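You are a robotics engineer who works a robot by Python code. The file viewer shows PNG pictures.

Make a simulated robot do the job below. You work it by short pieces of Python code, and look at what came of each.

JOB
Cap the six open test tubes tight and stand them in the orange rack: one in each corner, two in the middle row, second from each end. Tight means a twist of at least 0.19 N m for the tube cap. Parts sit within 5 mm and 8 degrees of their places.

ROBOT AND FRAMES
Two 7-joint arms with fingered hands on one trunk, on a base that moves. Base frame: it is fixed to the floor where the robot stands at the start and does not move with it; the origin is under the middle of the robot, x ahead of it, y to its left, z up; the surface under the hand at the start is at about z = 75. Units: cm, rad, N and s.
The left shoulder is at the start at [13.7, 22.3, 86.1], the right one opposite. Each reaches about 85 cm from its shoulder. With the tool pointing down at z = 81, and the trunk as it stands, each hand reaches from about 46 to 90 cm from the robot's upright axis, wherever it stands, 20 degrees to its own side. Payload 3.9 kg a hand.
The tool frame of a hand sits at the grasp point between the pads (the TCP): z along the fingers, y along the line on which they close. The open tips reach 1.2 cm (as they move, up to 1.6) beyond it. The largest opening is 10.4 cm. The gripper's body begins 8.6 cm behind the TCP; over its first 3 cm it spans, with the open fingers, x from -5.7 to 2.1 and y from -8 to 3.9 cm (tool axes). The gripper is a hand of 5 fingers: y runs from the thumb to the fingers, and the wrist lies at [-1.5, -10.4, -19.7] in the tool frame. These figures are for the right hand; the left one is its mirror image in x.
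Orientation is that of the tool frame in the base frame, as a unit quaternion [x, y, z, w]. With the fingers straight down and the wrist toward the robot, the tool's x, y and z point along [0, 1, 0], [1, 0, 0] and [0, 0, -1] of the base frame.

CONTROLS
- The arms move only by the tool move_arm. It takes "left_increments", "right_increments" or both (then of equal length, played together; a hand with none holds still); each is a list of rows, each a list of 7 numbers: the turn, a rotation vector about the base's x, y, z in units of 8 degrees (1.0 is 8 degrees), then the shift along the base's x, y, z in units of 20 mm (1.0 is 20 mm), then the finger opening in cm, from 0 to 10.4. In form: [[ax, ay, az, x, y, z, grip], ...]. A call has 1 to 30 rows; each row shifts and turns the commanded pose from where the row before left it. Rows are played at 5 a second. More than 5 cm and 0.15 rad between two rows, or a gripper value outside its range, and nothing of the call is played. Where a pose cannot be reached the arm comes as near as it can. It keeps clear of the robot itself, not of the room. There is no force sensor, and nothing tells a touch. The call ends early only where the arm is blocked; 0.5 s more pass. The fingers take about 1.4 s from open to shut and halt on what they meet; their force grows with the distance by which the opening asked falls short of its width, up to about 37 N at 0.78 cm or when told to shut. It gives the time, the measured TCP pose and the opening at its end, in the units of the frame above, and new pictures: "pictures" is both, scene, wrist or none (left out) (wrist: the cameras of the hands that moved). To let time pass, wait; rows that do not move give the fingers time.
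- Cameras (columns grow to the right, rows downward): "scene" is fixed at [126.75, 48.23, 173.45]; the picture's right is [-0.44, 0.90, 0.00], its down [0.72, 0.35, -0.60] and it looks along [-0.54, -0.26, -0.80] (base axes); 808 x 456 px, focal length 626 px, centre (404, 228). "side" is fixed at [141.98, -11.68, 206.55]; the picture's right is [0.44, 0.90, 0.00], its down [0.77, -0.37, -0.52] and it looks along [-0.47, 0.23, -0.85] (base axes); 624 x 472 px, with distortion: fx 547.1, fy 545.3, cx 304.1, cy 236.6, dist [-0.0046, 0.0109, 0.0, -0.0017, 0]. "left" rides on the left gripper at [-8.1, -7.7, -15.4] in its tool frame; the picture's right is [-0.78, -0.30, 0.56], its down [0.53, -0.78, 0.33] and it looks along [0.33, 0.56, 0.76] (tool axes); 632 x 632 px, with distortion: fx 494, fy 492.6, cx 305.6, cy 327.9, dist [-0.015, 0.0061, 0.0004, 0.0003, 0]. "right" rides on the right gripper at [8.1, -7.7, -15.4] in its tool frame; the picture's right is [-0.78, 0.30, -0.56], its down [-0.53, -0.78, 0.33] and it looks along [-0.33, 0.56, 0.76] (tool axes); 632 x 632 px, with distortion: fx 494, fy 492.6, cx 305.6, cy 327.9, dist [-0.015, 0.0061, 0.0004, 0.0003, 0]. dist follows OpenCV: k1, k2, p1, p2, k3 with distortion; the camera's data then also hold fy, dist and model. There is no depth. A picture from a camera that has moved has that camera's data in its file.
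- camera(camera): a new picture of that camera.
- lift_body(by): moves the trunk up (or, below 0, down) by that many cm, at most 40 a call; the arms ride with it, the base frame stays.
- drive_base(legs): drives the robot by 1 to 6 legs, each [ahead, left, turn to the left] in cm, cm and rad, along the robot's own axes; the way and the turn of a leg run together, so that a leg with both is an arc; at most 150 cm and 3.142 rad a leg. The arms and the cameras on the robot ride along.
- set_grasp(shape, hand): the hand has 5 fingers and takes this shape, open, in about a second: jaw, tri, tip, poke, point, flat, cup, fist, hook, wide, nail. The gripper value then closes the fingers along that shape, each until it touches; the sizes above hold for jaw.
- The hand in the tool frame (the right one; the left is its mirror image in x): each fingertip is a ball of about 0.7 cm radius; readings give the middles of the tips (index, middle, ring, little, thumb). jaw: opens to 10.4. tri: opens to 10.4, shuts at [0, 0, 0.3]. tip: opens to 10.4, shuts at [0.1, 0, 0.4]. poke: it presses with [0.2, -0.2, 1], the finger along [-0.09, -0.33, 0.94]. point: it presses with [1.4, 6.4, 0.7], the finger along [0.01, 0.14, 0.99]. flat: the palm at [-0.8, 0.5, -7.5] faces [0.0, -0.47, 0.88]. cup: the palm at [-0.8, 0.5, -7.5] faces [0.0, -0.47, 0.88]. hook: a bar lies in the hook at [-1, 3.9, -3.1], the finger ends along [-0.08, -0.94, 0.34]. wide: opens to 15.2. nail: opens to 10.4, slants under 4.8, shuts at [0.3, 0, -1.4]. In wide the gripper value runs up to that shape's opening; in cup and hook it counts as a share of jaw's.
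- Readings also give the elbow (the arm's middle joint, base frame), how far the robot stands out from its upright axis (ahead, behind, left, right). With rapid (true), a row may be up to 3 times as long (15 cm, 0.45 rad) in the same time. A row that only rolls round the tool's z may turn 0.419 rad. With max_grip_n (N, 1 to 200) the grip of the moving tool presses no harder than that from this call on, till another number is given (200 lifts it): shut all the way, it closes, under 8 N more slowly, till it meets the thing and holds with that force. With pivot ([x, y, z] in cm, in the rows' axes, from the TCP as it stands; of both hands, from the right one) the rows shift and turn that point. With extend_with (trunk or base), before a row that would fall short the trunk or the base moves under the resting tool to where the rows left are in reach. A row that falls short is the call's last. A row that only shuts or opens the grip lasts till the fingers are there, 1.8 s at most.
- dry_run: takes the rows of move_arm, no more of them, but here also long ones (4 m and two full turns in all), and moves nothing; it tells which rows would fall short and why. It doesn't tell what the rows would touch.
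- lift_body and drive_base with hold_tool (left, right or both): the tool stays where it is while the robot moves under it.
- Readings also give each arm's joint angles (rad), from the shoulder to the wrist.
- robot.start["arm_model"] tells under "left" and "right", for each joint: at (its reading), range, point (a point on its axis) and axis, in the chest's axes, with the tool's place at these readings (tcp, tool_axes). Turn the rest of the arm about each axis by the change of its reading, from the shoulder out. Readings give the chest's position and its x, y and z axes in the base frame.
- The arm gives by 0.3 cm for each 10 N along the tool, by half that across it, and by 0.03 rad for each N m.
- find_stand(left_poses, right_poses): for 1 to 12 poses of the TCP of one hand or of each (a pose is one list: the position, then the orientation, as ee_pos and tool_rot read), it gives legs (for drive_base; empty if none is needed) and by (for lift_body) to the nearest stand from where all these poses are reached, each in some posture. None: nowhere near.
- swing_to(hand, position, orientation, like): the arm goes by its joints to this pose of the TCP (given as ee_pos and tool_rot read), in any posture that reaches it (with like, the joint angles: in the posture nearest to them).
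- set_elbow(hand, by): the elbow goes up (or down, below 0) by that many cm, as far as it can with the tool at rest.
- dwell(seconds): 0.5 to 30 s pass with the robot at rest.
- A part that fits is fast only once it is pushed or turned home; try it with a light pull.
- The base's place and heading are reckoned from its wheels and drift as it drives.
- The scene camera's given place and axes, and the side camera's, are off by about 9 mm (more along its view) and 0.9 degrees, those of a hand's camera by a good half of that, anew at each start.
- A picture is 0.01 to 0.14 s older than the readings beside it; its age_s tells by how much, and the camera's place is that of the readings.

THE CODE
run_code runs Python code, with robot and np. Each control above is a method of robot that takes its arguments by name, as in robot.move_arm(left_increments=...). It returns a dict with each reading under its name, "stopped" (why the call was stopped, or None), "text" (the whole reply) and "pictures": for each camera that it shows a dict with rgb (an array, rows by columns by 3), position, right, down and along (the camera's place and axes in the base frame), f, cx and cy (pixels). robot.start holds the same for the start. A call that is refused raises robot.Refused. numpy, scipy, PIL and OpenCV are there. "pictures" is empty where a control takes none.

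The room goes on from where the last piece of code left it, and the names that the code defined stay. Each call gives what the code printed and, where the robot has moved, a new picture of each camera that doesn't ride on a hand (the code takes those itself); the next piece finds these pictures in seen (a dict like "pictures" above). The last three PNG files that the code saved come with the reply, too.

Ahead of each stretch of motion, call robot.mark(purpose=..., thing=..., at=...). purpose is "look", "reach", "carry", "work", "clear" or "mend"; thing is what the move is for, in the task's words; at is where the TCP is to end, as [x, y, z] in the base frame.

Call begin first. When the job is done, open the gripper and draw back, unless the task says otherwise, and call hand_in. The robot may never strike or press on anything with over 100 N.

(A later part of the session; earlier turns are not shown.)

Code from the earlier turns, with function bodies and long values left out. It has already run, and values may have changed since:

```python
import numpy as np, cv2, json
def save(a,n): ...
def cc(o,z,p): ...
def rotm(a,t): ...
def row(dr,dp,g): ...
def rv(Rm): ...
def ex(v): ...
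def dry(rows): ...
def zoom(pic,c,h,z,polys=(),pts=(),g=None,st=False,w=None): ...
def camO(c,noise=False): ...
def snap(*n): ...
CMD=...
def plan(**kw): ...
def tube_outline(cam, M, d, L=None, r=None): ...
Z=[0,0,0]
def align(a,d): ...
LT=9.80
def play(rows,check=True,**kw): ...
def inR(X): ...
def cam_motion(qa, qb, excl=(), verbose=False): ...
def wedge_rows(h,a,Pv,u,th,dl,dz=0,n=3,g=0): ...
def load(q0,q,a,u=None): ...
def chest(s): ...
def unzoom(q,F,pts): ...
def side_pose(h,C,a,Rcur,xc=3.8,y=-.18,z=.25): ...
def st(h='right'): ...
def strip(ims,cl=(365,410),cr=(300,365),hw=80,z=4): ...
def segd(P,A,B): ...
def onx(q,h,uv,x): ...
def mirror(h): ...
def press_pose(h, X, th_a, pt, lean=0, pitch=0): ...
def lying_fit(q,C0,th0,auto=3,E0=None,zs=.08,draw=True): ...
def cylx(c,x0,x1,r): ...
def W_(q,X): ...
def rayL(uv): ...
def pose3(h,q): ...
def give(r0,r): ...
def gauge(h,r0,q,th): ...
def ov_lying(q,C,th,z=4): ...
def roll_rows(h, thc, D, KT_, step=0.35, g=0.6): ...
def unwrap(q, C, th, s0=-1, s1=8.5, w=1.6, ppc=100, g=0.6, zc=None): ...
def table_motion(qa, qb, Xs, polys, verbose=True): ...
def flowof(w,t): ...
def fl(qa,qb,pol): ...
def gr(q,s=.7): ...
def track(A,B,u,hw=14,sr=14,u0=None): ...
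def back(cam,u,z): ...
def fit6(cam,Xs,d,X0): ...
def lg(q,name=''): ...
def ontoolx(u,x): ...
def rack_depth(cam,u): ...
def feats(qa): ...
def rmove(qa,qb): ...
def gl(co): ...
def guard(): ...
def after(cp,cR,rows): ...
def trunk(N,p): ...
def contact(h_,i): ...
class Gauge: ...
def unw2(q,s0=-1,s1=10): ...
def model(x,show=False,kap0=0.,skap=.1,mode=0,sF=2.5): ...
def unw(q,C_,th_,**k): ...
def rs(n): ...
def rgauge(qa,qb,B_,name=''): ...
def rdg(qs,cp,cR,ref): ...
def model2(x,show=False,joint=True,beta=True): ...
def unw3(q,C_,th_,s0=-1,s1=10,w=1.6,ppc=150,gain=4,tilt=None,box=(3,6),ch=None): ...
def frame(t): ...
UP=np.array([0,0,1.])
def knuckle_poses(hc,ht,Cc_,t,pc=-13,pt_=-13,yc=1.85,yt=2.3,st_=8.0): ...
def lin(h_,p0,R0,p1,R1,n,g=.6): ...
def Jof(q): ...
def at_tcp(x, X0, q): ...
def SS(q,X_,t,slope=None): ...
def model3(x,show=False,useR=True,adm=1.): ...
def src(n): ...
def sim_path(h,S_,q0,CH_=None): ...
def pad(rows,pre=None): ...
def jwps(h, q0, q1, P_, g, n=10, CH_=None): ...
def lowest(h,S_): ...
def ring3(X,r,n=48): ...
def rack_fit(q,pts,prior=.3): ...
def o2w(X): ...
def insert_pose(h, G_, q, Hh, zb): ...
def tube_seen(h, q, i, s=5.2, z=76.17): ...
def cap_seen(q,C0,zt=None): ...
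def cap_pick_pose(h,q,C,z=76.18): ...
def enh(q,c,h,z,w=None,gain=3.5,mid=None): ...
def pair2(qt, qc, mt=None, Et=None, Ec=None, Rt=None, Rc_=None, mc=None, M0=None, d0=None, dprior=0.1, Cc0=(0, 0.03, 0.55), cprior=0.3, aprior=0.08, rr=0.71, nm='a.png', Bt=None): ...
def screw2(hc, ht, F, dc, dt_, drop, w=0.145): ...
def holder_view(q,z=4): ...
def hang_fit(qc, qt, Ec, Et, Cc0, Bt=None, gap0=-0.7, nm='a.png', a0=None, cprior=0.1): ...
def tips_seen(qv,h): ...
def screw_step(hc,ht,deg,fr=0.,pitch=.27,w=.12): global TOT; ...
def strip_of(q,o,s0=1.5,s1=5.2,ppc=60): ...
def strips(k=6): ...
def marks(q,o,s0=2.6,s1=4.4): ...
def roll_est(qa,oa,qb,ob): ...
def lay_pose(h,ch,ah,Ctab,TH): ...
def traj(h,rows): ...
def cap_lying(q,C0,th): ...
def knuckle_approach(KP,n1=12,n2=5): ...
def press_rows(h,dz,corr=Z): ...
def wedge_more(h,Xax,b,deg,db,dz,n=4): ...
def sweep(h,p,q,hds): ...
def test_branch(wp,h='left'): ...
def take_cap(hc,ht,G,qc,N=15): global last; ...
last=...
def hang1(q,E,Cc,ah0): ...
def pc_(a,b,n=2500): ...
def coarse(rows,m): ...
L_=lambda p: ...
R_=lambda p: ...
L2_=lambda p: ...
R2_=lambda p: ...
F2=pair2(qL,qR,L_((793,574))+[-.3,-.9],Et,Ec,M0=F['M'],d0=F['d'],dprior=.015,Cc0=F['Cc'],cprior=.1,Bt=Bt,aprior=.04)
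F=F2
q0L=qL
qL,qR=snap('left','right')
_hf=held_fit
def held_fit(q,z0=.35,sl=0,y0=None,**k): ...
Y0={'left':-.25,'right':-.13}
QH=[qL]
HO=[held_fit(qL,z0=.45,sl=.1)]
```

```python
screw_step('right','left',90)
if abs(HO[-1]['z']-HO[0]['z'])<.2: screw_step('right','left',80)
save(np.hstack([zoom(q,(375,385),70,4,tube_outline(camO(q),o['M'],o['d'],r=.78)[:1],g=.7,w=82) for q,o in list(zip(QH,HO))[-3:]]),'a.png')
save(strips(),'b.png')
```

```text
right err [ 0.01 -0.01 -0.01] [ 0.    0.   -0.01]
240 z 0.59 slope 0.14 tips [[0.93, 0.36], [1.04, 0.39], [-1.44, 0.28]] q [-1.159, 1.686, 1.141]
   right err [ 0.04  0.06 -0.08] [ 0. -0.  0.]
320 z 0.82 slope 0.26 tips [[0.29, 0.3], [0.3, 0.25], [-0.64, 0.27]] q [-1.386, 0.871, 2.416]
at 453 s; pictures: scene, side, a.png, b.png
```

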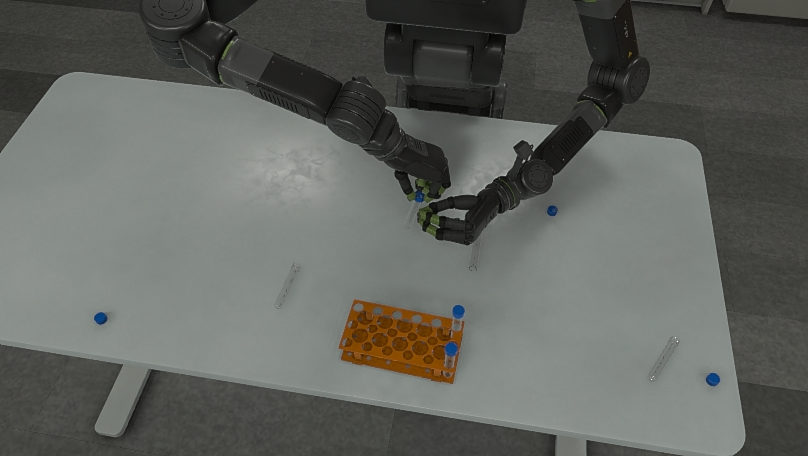

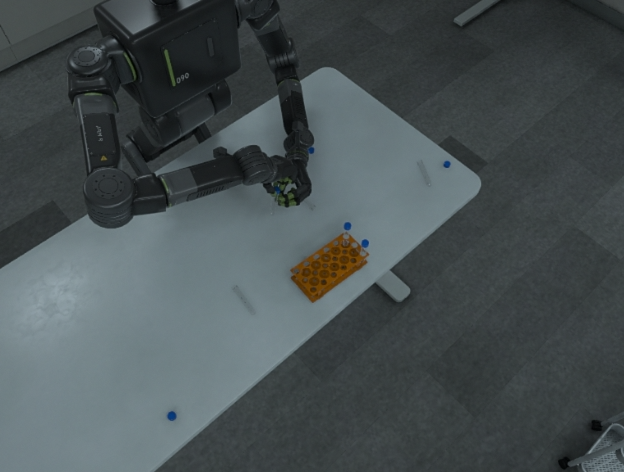

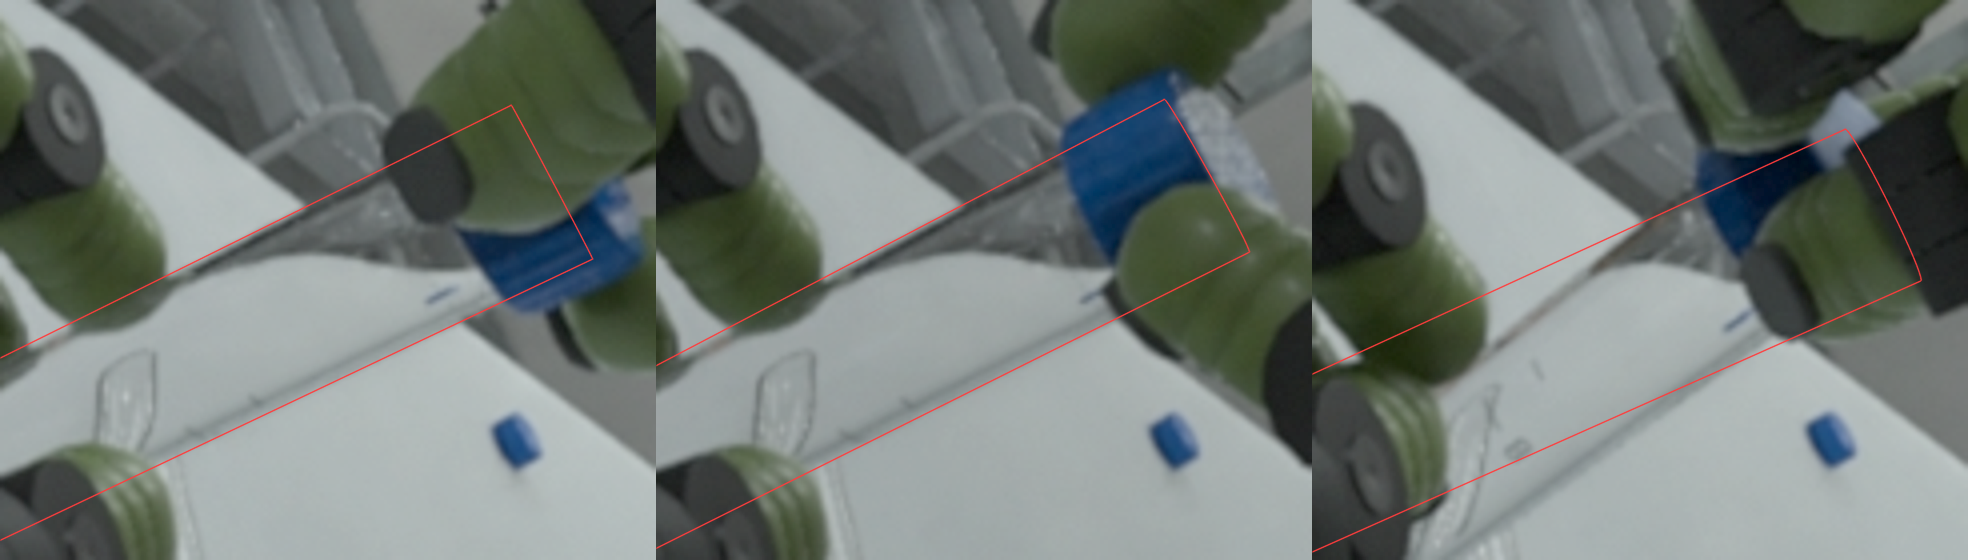

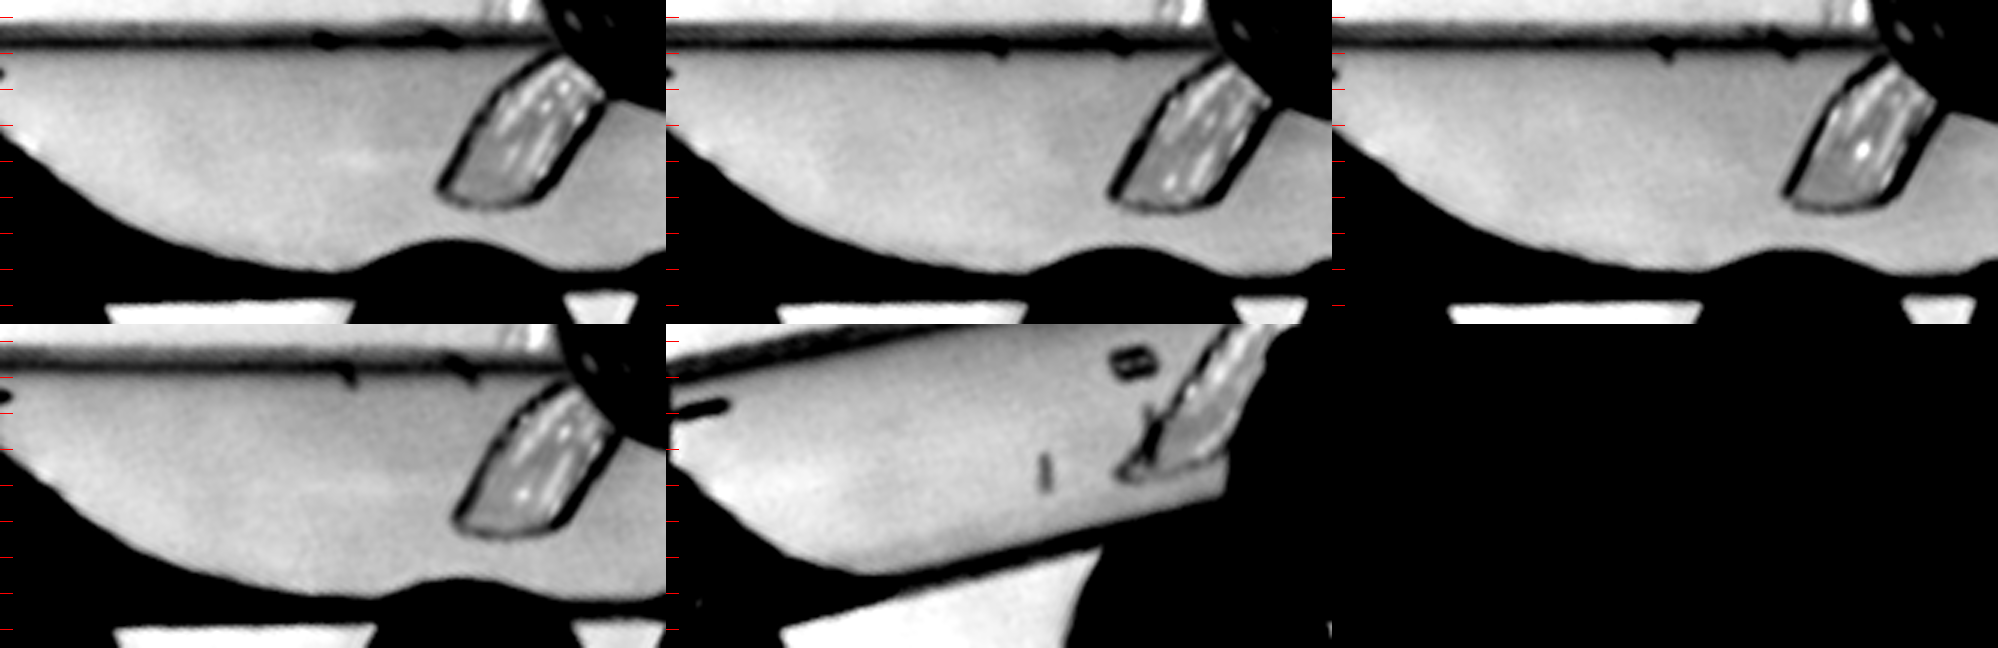

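```python
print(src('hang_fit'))
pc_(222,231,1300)
qL,qR=snap('left','right')
save(np.hstack([zoom(qL,(350,420),100,4,g=.7,w=120),enh(qR,(260,440),100,4,w=120,gain=2.2)]),'a.png')
```

```text
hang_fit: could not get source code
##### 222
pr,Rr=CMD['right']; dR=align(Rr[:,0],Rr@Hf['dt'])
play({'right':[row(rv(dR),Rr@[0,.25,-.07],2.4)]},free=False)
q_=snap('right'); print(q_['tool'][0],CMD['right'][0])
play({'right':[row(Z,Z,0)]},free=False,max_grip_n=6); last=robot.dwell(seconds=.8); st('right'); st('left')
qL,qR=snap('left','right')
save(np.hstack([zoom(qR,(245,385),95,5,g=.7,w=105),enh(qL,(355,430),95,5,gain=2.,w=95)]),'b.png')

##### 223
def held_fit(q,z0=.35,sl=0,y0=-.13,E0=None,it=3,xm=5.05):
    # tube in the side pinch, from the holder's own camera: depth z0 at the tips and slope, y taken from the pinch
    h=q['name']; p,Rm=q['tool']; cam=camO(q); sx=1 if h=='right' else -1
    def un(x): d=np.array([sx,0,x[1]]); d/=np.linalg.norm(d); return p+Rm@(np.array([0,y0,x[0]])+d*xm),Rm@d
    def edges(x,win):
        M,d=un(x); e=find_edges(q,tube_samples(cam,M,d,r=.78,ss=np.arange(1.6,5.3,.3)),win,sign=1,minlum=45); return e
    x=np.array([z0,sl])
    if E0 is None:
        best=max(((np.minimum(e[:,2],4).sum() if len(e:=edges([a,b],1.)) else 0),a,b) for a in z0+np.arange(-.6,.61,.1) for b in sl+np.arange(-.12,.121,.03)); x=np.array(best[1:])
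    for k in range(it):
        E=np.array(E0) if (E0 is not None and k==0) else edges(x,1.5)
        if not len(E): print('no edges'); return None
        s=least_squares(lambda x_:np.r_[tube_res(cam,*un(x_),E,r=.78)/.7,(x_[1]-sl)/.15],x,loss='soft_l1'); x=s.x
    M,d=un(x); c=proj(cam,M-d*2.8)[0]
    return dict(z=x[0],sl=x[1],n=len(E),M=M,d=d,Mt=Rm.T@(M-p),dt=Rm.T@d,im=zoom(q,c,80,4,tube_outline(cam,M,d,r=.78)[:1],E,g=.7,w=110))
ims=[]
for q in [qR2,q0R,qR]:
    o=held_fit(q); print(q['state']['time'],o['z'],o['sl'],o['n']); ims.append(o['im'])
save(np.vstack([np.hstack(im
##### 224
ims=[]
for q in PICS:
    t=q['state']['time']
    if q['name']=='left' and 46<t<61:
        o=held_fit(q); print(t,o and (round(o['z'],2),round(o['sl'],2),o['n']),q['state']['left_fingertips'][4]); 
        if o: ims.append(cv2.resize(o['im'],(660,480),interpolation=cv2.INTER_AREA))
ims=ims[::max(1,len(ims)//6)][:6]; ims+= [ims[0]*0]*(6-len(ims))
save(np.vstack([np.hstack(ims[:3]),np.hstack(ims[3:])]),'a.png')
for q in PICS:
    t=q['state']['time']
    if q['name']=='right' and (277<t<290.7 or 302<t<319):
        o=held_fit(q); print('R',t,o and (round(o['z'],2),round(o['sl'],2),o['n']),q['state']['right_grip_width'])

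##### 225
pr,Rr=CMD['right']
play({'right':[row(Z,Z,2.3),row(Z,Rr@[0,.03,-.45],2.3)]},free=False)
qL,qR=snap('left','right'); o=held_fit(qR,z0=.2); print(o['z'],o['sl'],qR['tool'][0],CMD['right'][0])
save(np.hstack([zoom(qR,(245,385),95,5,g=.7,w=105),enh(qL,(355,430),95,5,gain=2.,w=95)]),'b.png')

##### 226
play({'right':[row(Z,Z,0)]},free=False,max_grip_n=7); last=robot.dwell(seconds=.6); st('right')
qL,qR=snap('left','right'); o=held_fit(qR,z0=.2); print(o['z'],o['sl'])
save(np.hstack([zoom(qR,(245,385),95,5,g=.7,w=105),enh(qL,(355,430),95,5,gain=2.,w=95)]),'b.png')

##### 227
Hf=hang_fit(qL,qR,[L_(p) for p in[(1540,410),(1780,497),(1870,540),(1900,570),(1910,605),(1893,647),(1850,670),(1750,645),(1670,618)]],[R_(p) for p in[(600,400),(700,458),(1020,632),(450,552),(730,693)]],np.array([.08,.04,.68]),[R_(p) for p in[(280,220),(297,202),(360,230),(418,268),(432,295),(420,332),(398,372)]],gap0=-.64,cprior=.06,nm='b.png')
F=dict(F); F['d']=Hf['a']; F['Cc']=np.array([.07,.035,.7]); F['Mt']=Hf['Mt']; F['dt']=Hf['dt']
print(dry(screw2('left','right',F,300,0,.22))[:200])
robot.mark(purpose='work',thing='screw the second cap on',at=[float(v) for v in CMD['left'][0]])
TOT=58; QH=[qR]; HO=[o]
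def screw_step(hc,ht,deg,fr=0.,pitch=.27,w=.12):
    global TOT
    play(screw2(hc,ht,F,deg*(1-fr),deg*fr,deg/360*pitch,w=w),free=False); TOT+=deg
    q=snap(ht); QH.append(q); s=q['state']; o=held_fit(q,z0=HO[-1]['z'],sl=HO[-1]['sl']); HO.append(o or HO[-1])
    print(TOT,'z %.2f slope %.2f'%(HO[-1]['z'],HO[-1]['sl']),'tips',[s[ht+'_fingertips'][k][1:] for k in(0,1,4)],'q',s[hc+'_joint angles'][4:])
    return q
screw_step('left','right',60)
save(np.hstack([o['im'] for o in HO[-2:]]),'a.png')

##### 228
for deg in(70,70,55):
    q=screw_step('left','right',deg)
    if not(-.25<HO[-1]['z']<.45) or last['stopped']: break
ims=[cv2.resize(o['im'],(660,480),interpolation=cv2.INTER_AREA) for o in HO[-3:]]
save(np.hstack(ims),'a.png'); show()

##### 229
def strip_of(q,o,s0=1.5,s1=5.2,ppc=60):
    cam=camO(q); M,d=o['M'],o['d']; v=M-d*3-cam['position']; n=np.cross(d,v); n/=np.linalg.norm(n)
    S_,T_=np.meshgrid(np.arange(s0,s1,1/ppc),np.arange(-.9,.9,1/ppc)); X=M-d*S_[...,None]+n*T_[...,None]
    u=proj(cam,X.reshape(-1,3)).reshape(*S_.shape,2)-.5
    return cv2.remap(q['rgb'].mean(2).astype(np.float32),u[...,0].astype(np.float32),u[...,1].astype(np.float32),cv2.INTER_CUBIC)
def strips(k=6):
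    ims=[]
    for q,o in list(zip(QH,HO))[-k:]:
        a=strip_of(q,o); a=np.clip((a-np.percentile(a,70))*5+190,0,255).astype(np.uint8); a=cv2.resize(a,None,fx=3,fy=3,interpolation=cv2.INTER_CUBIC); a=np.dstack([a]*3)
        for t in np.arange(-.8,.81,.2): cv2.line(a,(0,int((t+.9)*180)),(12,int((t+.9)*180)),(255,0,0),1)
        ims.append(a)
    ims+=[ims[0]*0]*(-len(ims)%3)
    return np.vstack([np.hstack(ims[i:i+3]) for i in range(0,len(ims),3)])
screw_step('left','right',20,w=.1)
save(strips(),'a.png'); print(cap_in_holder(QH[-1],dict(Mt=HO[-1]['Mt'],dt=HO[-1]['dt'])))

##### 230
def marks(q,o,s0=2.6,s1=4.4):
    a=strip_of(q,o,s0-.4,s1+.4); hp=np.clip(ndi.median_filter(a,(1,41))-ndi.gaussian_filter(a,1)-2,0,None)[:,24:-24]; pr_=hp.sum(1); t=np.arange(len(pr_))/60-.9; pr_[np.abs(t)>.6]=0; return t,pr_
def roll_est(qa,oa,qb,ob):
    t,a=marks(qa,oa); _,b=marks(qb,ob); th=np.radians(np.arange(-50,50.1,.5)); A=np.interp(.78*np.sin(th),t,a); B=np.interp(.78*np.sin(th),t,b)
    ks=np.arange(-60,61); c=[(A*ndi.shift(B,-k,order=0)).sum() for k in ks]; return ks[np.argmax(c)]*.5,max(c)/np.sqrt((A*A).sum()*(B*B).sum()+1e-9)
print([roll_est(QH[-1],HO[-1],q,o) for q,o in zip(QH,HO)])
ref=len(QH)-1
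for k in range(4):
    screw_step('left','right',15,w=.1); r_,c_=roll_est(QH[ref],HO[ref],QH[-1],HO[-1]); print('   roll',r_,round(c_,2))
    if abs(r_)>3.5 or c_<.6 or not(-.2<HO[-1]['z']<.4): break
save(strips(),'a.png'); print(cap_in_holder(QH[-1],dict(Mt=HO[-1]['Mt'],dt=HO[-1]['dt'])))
at 453 s; pictures: a.png
```

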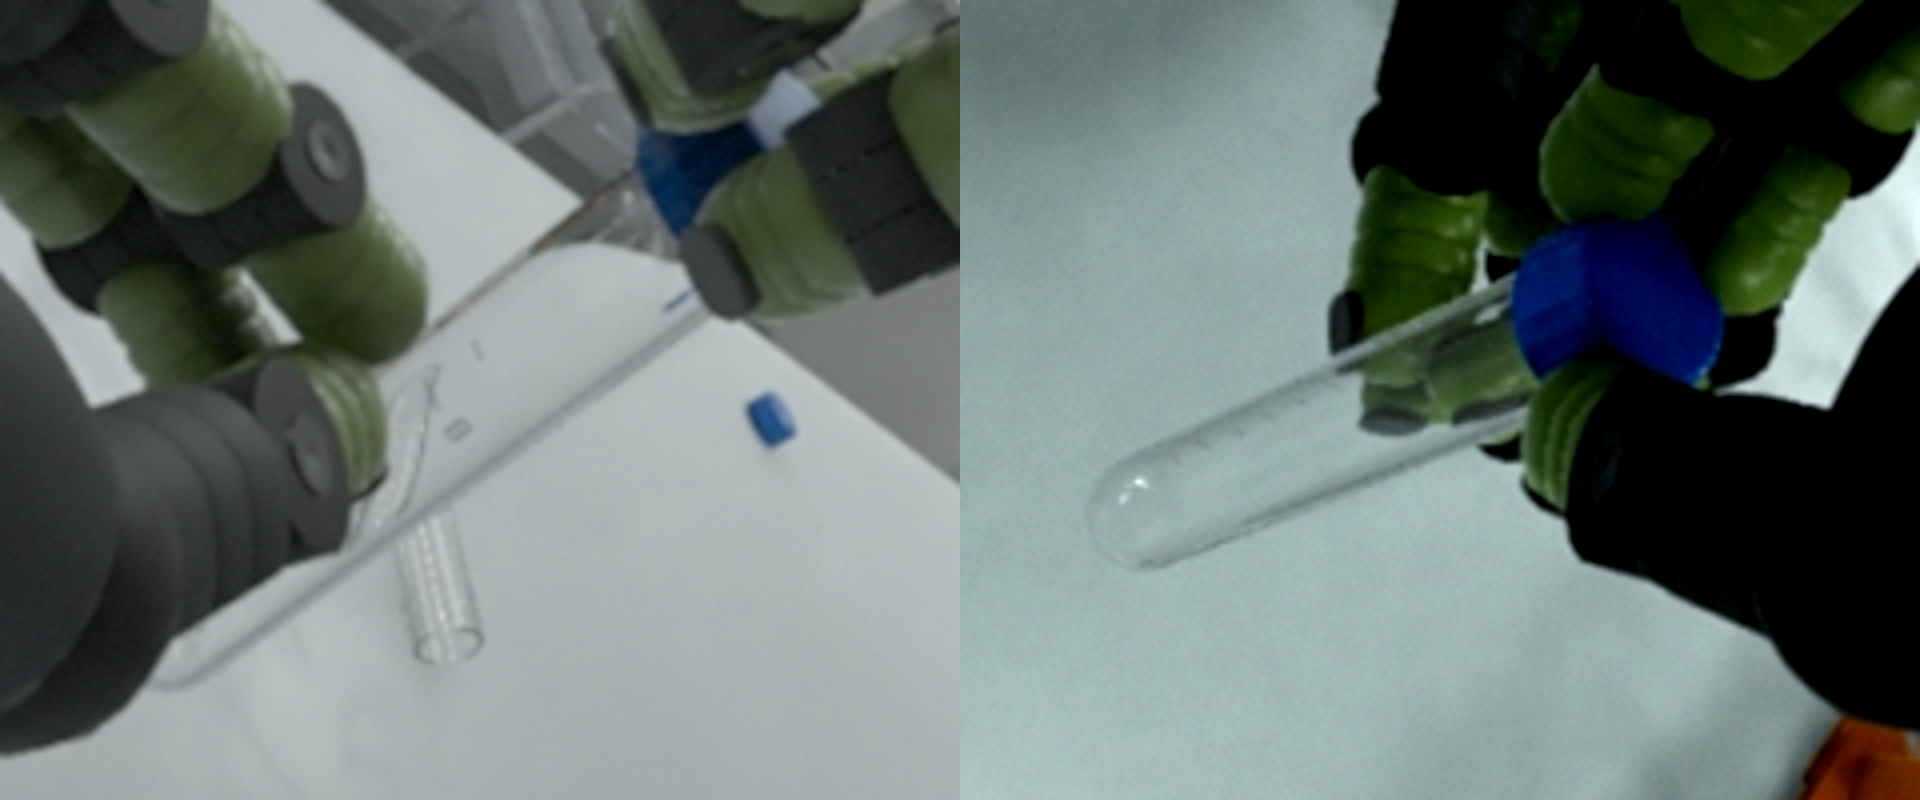

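```python
L_=lambda p:cc((230,320),4,p); R_=lambda p:cc((140,340),4,(p[0]-960,p[1]))
Ec=[R_(p) for p in[(1500,280),(1340,357),(1200,425),(1120,462),(1090,515),(1105,555),(1145,571),(1250,537),(1400,472),(1500,428)]]
Et=[L_(p) for p in[(620,177),(530,252),(440,327),(700,327),(550,430),(400,535),(250,642),(180,689)]]
Bt=[L_(p) for p in[(637,140),(640,175),(655,205),(675,235),(785,70),(810,92)]]
Hf=hang_fit(qR,qL,Ec,Et,np.array([-.02,.12,.6]),Bt,gap0=-.78,cprior=.08)
print([cam_motion(QH[0],q).round(2).tolist() for q in QH[1:]])
```

```text
cap [63.55 20.71 91.25] a [-0.09  0.21  0.97] gap -0.69 in cap hand [0.01 0.12 0.62] [-0.1   0.18 -0.98] 
in holder: mouth [-4.81 -0.52  0.72] [-0.97 -0.01 -0.22] axis at x=0 [ 0.   -0.47  1.82] off [-0.03  0.15 -0.04] cost 18.7/54
[[-0.45, -0.82, -0.49, -0.65, 0.28, 0.58], [-1.13, -1.83, -0.87, -0.84, 0.69, 1.11], [-1.02, -0.59, -0.35, -0.61, 0.46, 0.68], [-0.44, -0.54, -0.56, -0.93, 0.62, 0.74]]
at 453 s; pictures: a.png
```

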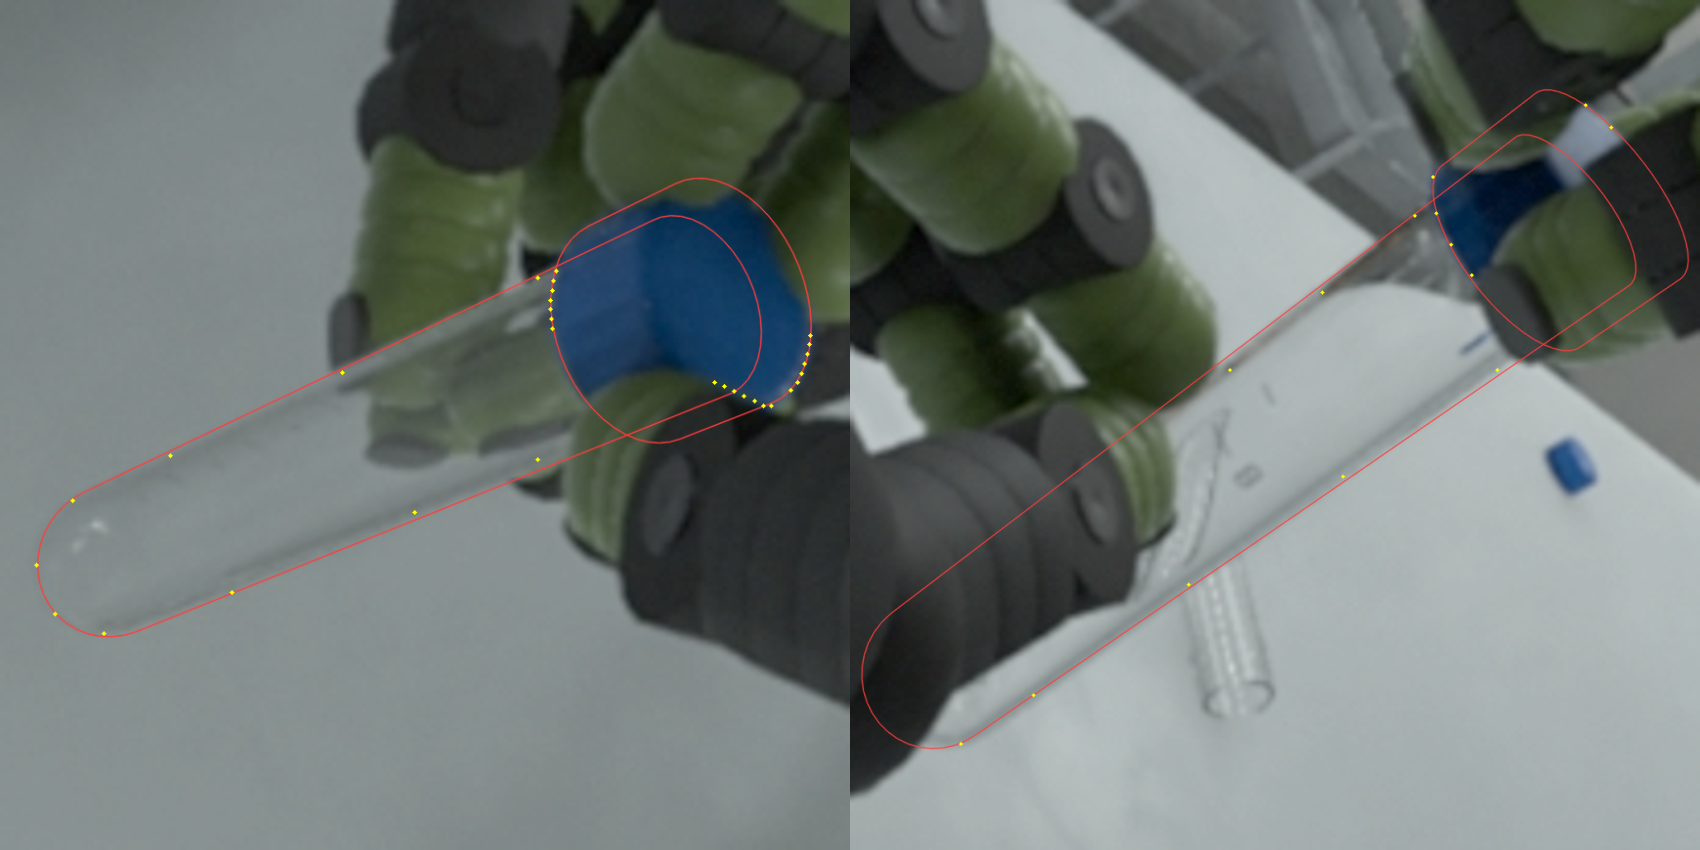

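```python
robot.mark(purpose='mend',thing='third tube slid out of the pinch: grip it anew, deeper',at=[float(v) for v in CMD['left'][0]+CMD['left'][1][:,2]*1.0])
play({'left':[row(Z,Z,3.0)]},free=False)
qL,qR=snap('left','right'); st('left'); st('right')
save(np.hstack([zoom(qL,(350,420),100,4,g=.7,w=120),enh(qR,(260,440),100,4,w=120,gain=2.2)]),'a.png')
```

```text
left err [-0.04 -0.12  0.08] [-0.  0. -0.]
   left w 3.06 I [-0.96, 2.1, 0.38] M [0.86, 2.22, 0.39] T [-0.09, -2.32, 0.26]
   right w 1.06 I [0.98, 1.2, 0.36] M [-0.91, 1.05, 0.27] T [-0.03, -1.29, 0.28]
at 454 s; pictures: scene, side, a.png
```

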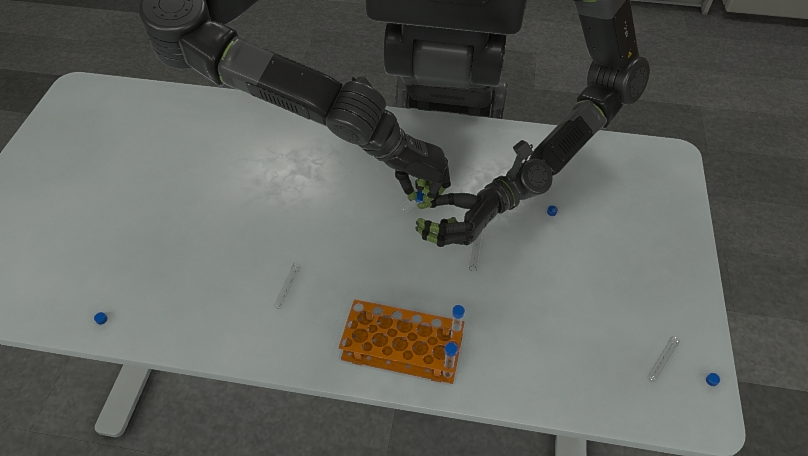

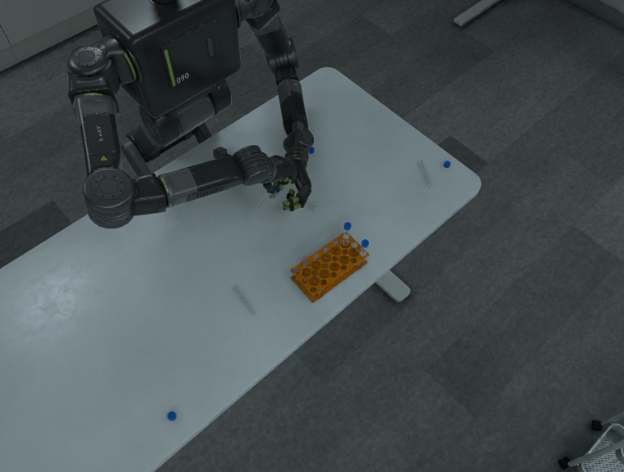

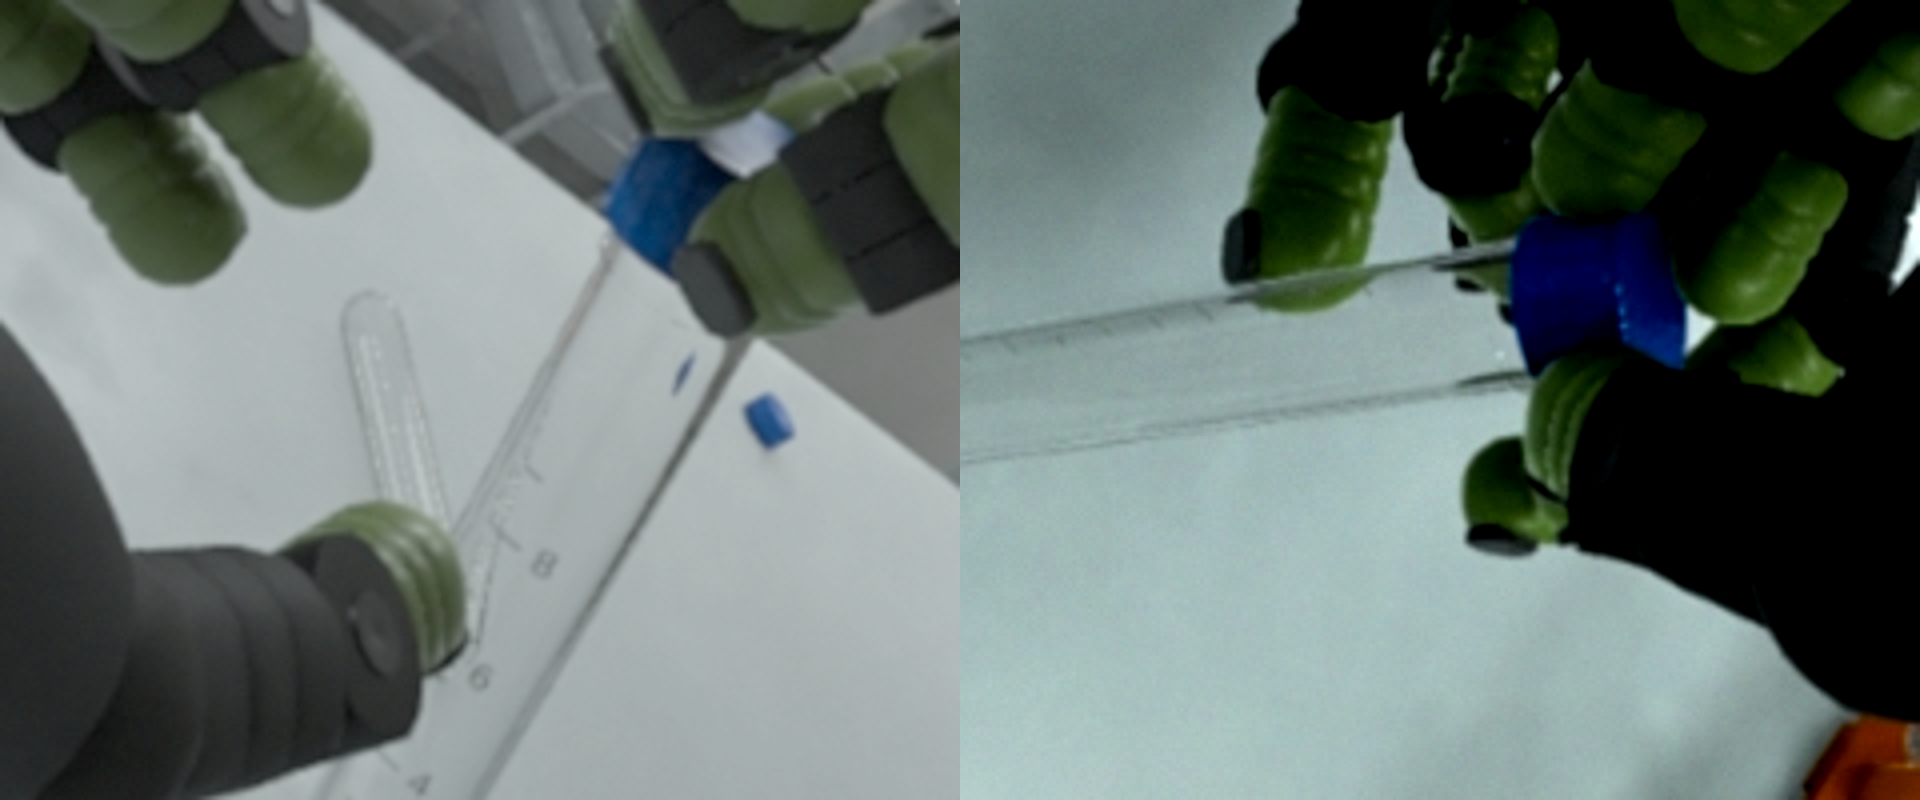

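```python
save(zoom(qL,(350,460),135,5,g=.7,w=110),'a.png')
save(enh(qR,(225,430),60,7,w=130,gain=2.2),'b.png')
```

```text
at 454 s; pictures: a.png, b.png
```

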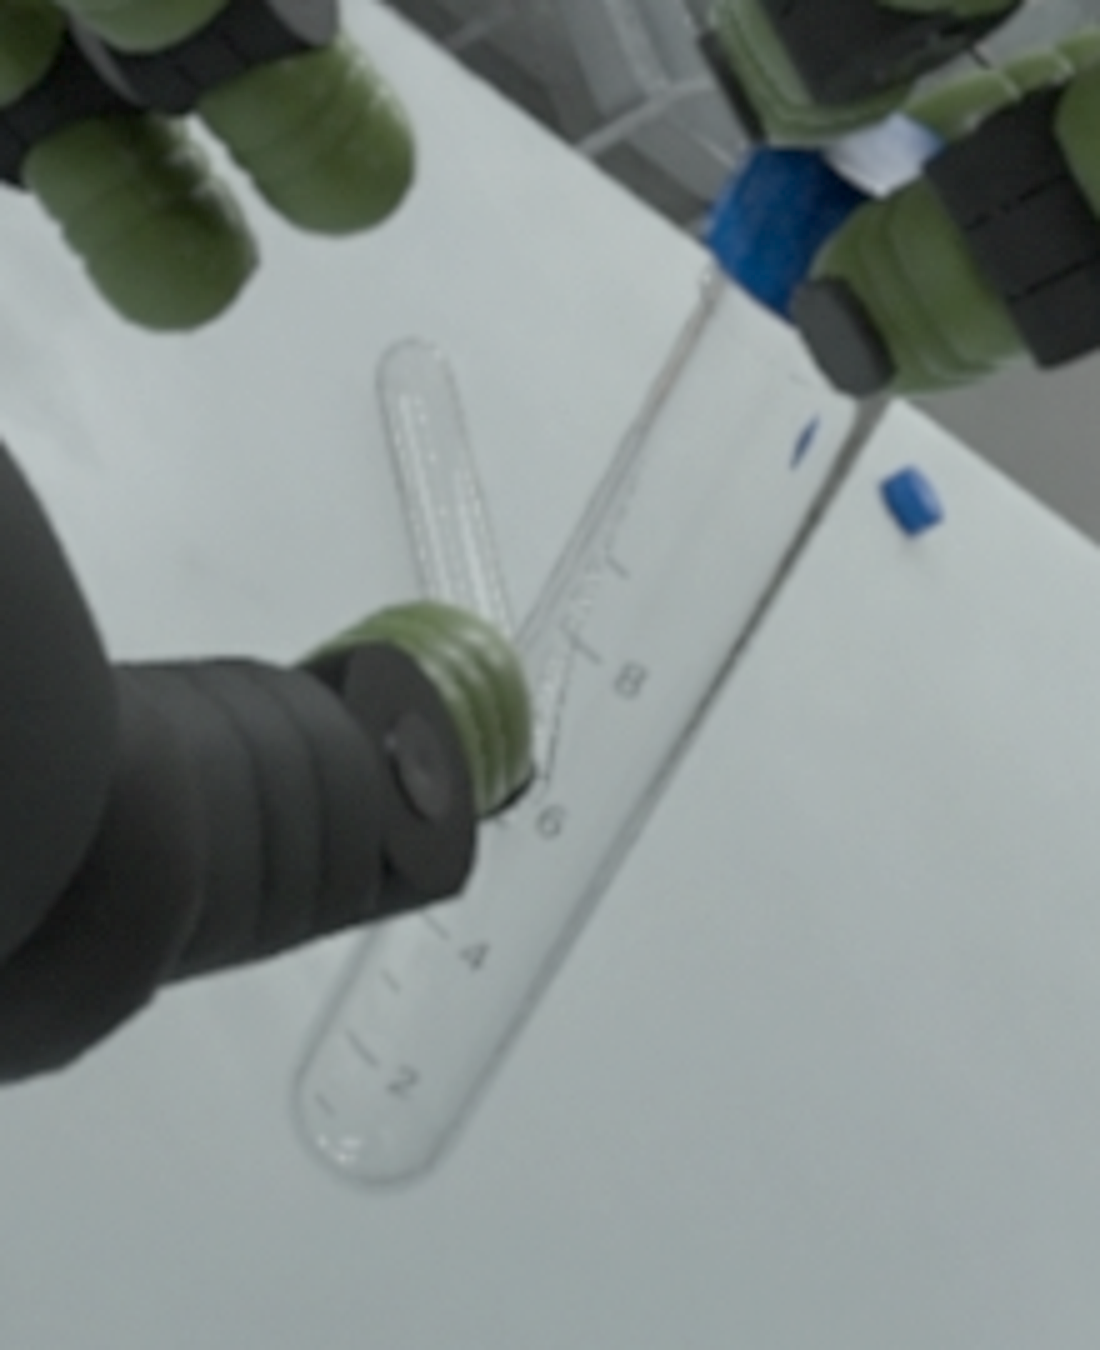

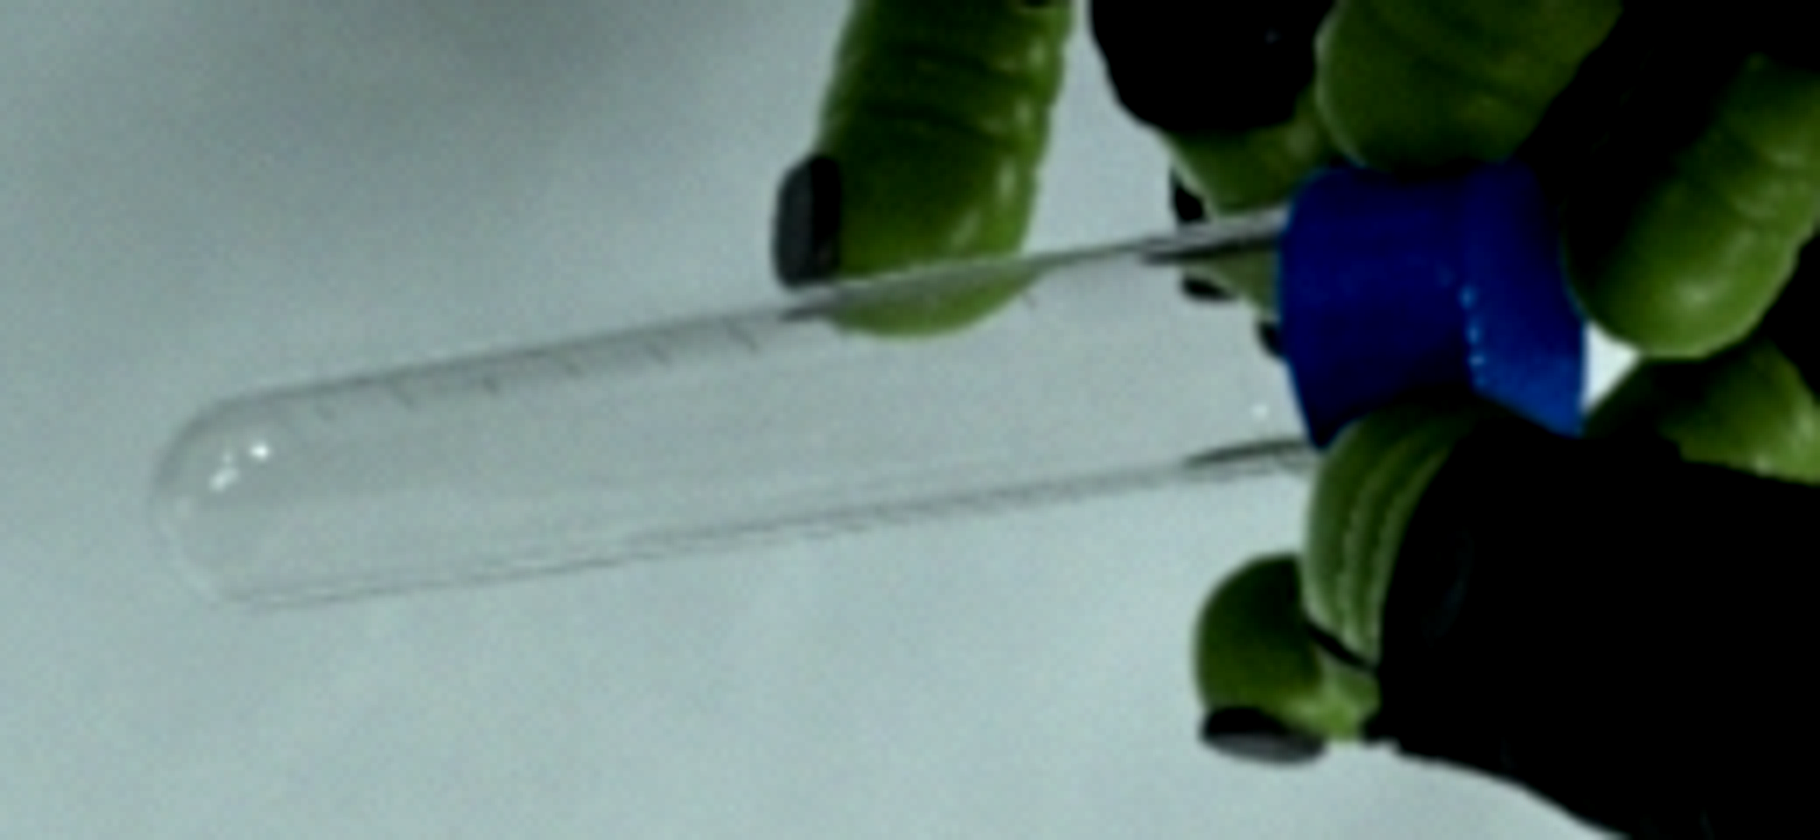

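```python
L_=lambda p:cc((240,325),5,p); R_=lambda p:cc((95,370),7,p)
Ec=[R_(p) for p in[(1270,208),(1000,260),(700,313),(400,368),(250,395),(180,440),(152,505),(180,575),(260,609),(550,572),(900,521),(1280,470)]]
Et=[L_(p) for p in[(700,280),(620,440),(530,612),(360,935),(300,1065),(296,1130),(335,1178),(380,1192),(430,1175),(520,1035),(700,732),(870,430)]]
Bt=[L_(p) for p in[(705,238),(725,190),(748,155),(725,272),(760,298),(785,315),(895,113),(940,140)]]
Hf=hang_fit(qR,qL,Ec,Et,np.array([.1,.1,.7]),Bt,gap0=-.75,cprior=.2)
print(np.degrees(np.arccos(-Hf['ac'][2])),last['right_fingertips'][:2],last['right_fingertips'][4])
```

```text
cap [63.36 20.74 90.92] a [0.19 0.46 0.86] gap -0.90 in cap hand [0.06 0.24 0.95] [-0.48  0.24 -0.85] 
in holder: mouth [-4.75 -0.51  0.33] [-0.87  0.36 -0.35] axis at x=0 [ 0.   -2.46  2.24] off [-0.02  0.08 -0.15] cost 16.6/64
32.31620737155231 [[0.98, 1.2, 0.36], [-0.91, 1.05, 0.27]] [-0.03, -1.29, 0.28]
at 454 s; pictures: a.png
```

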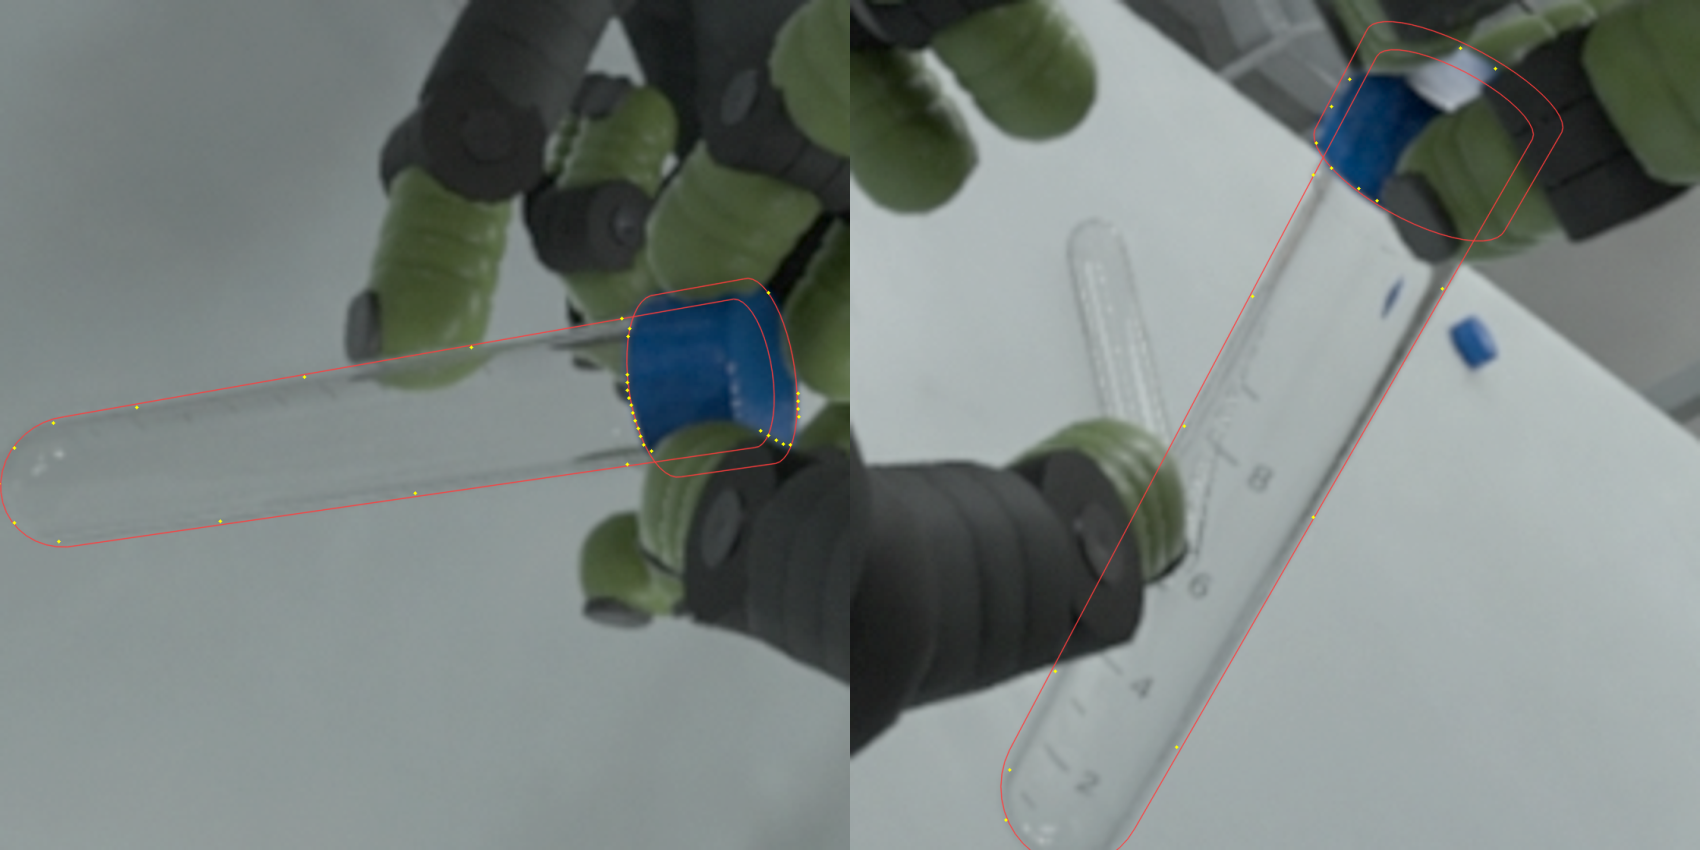

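```python
pl,Rl=CMD['left']; pm,Rm_=qL['tool']; a=Hf['a']
Mcmd=pl+Rl@Hf['Mt']; ac=Rl@Hf['dt']
def seg_d(X,M,a,L=LT):
    s=np.clip((M-X)@a,0,L-.78); return np.linalg.norm(M-a*s-X)
TIP=np.array([[-.96,2.3,.38],[.86,2.4,.39],[-.09,-2.5,.26],[-.96,3.,-1.3],[.86,3.,-1.3],[0,-3.3,-1.5]])
for az in(-20,-10,0,10,20):
    Rg=rotm(ac,np.radians(az))@align(-Rl[:,0],ac)@Rl; pg=Mcmd-ac*5.0-Rg@np.array([0,-.1,.2])
    rows,S=plan(v=1.0,w=.08,smooth=1,left=[(pg-Rg[:,2]*2.3,Rg,3.4),(pg,Rg,3.4)])
    T=traj('left',rows); cl=[min(seg_d(p+R_2@t,Mcmd,ac) for t in TIP)-1.48 for p,R_2 in T]
    print(az,len(rows['left']),np.round(pg,1),np.round(Rg[:,2],2),'low %.1f'%lowest('left',S['left']),'wrist',np.round(pg+Rg@[1.5,-10.4,-19.7],1),'min clear %.2f'%min(cl),dry(rows)[:100])
    if az==0: print(np.round(cl,2))
```

```text
-20 12 [62.6 18.7 86.8] [ 0.1  -0.89  0.45] low 73.1 wrist [50.3 35.5 78.9] min clear 0.35 every row is in reach
-10 11 [62.6 18.7 86.8] [ 0.26 -0.87  0.41] low 73.7 wrist [47.2 33.7 80.5] min clear 0.35 every row is in reach
0 11 [62.5 18.7 86.8] [ 0.42 -0.84  0.35] low 74.1 wrist [44.7 31.4 82.4] min clear 0.35 every row is in reach
[0.35 0.39 0.52 0.68 0.88 1.1  1.33 1.57 1.43 1.03 0.92 0.92]
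10 11 [62.5 18.7 86.9] [ 0.57 -0.77  0.28] low 74.7 wrist [42.6 28.6 84.3] min clear 0.35 every row is in reach
20 12 [62.5 18.7 86.9] [ 0.7  -0.68  0.21] low 75.4 wrist [41.2 25.6 86.2] min clear 0.34 every row is in reach
at 454 s; pictures: scene, side
```

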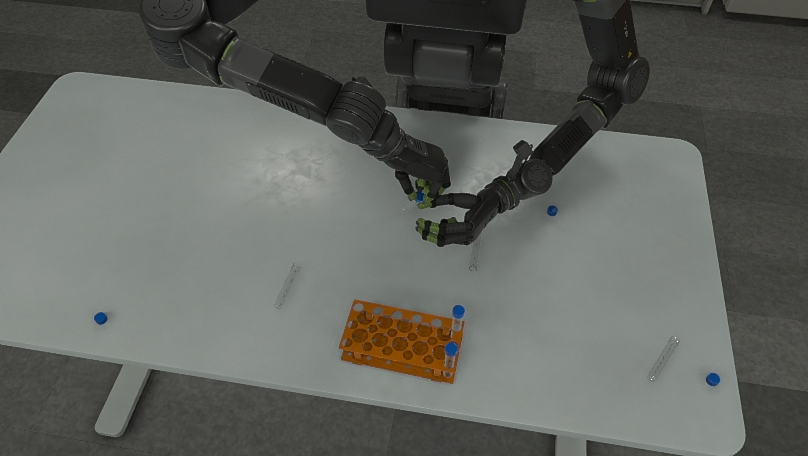

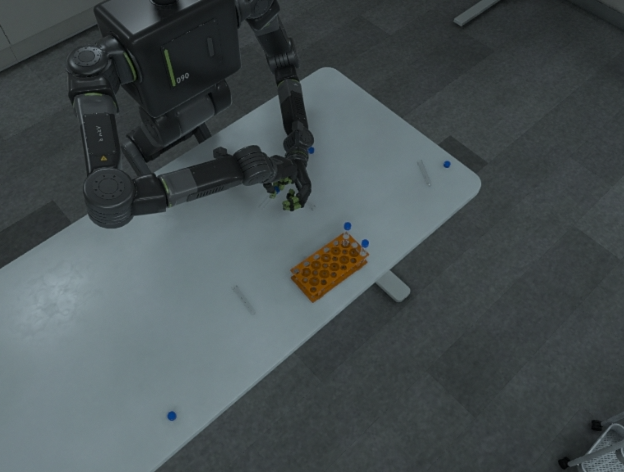

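```python
pr,Rr=CMD['right']; piv=pr+Rr@Hf['Cc']; dR=align(Hf['a'],UP*1.); v=rv(dR)
sp=np.array([.2,.5,.8,1,1,1,1,1,.8,.5,.2]); sp/=sp.sum(); A=[]; p_=pr
for s_ in sp:
    p2=piv+ex(v*s_)@(p_-piv); A.append(row(v*s_,p2-p_,0)); p_=p2
dl=Rl@np.array([0,-.4,-1.7]); B=[row(Z,dl*f,3.0) for f in(.2,.35,.3,.15)]
rows=pad({'right':A,'left':B},{'right':2}); print(dry(rows))
play(rows,free=False)
qL,qR=snap('left','right'); st('left'); st('right')
save(zoom(qL,(340,420),110,5,g=.7,w=160),'a.png')
save(enh(qR,(225,430),60,7,w=130,gain=2.2),'b.png')
```

```text
every row is in reach
   right err [-0.11 -0.19 -0.07] [ 0. -0. -0.]
   left err [-0.03  0.02 -0.11] [-0.  0. -0.]
   left w 3.06 I [-0.96, 2.1, 0.38] M [0.86, 2.22, 0.39] T [-0.09, -2.32, 0.26]
   right w 1.05 I [1.05, 1.26, 0.29] M [-0.91, 1.05, 0.27] T [-0.03, -1.29, 0.28]
at 458 s; pictures: scene, side, a.png, b.png
```

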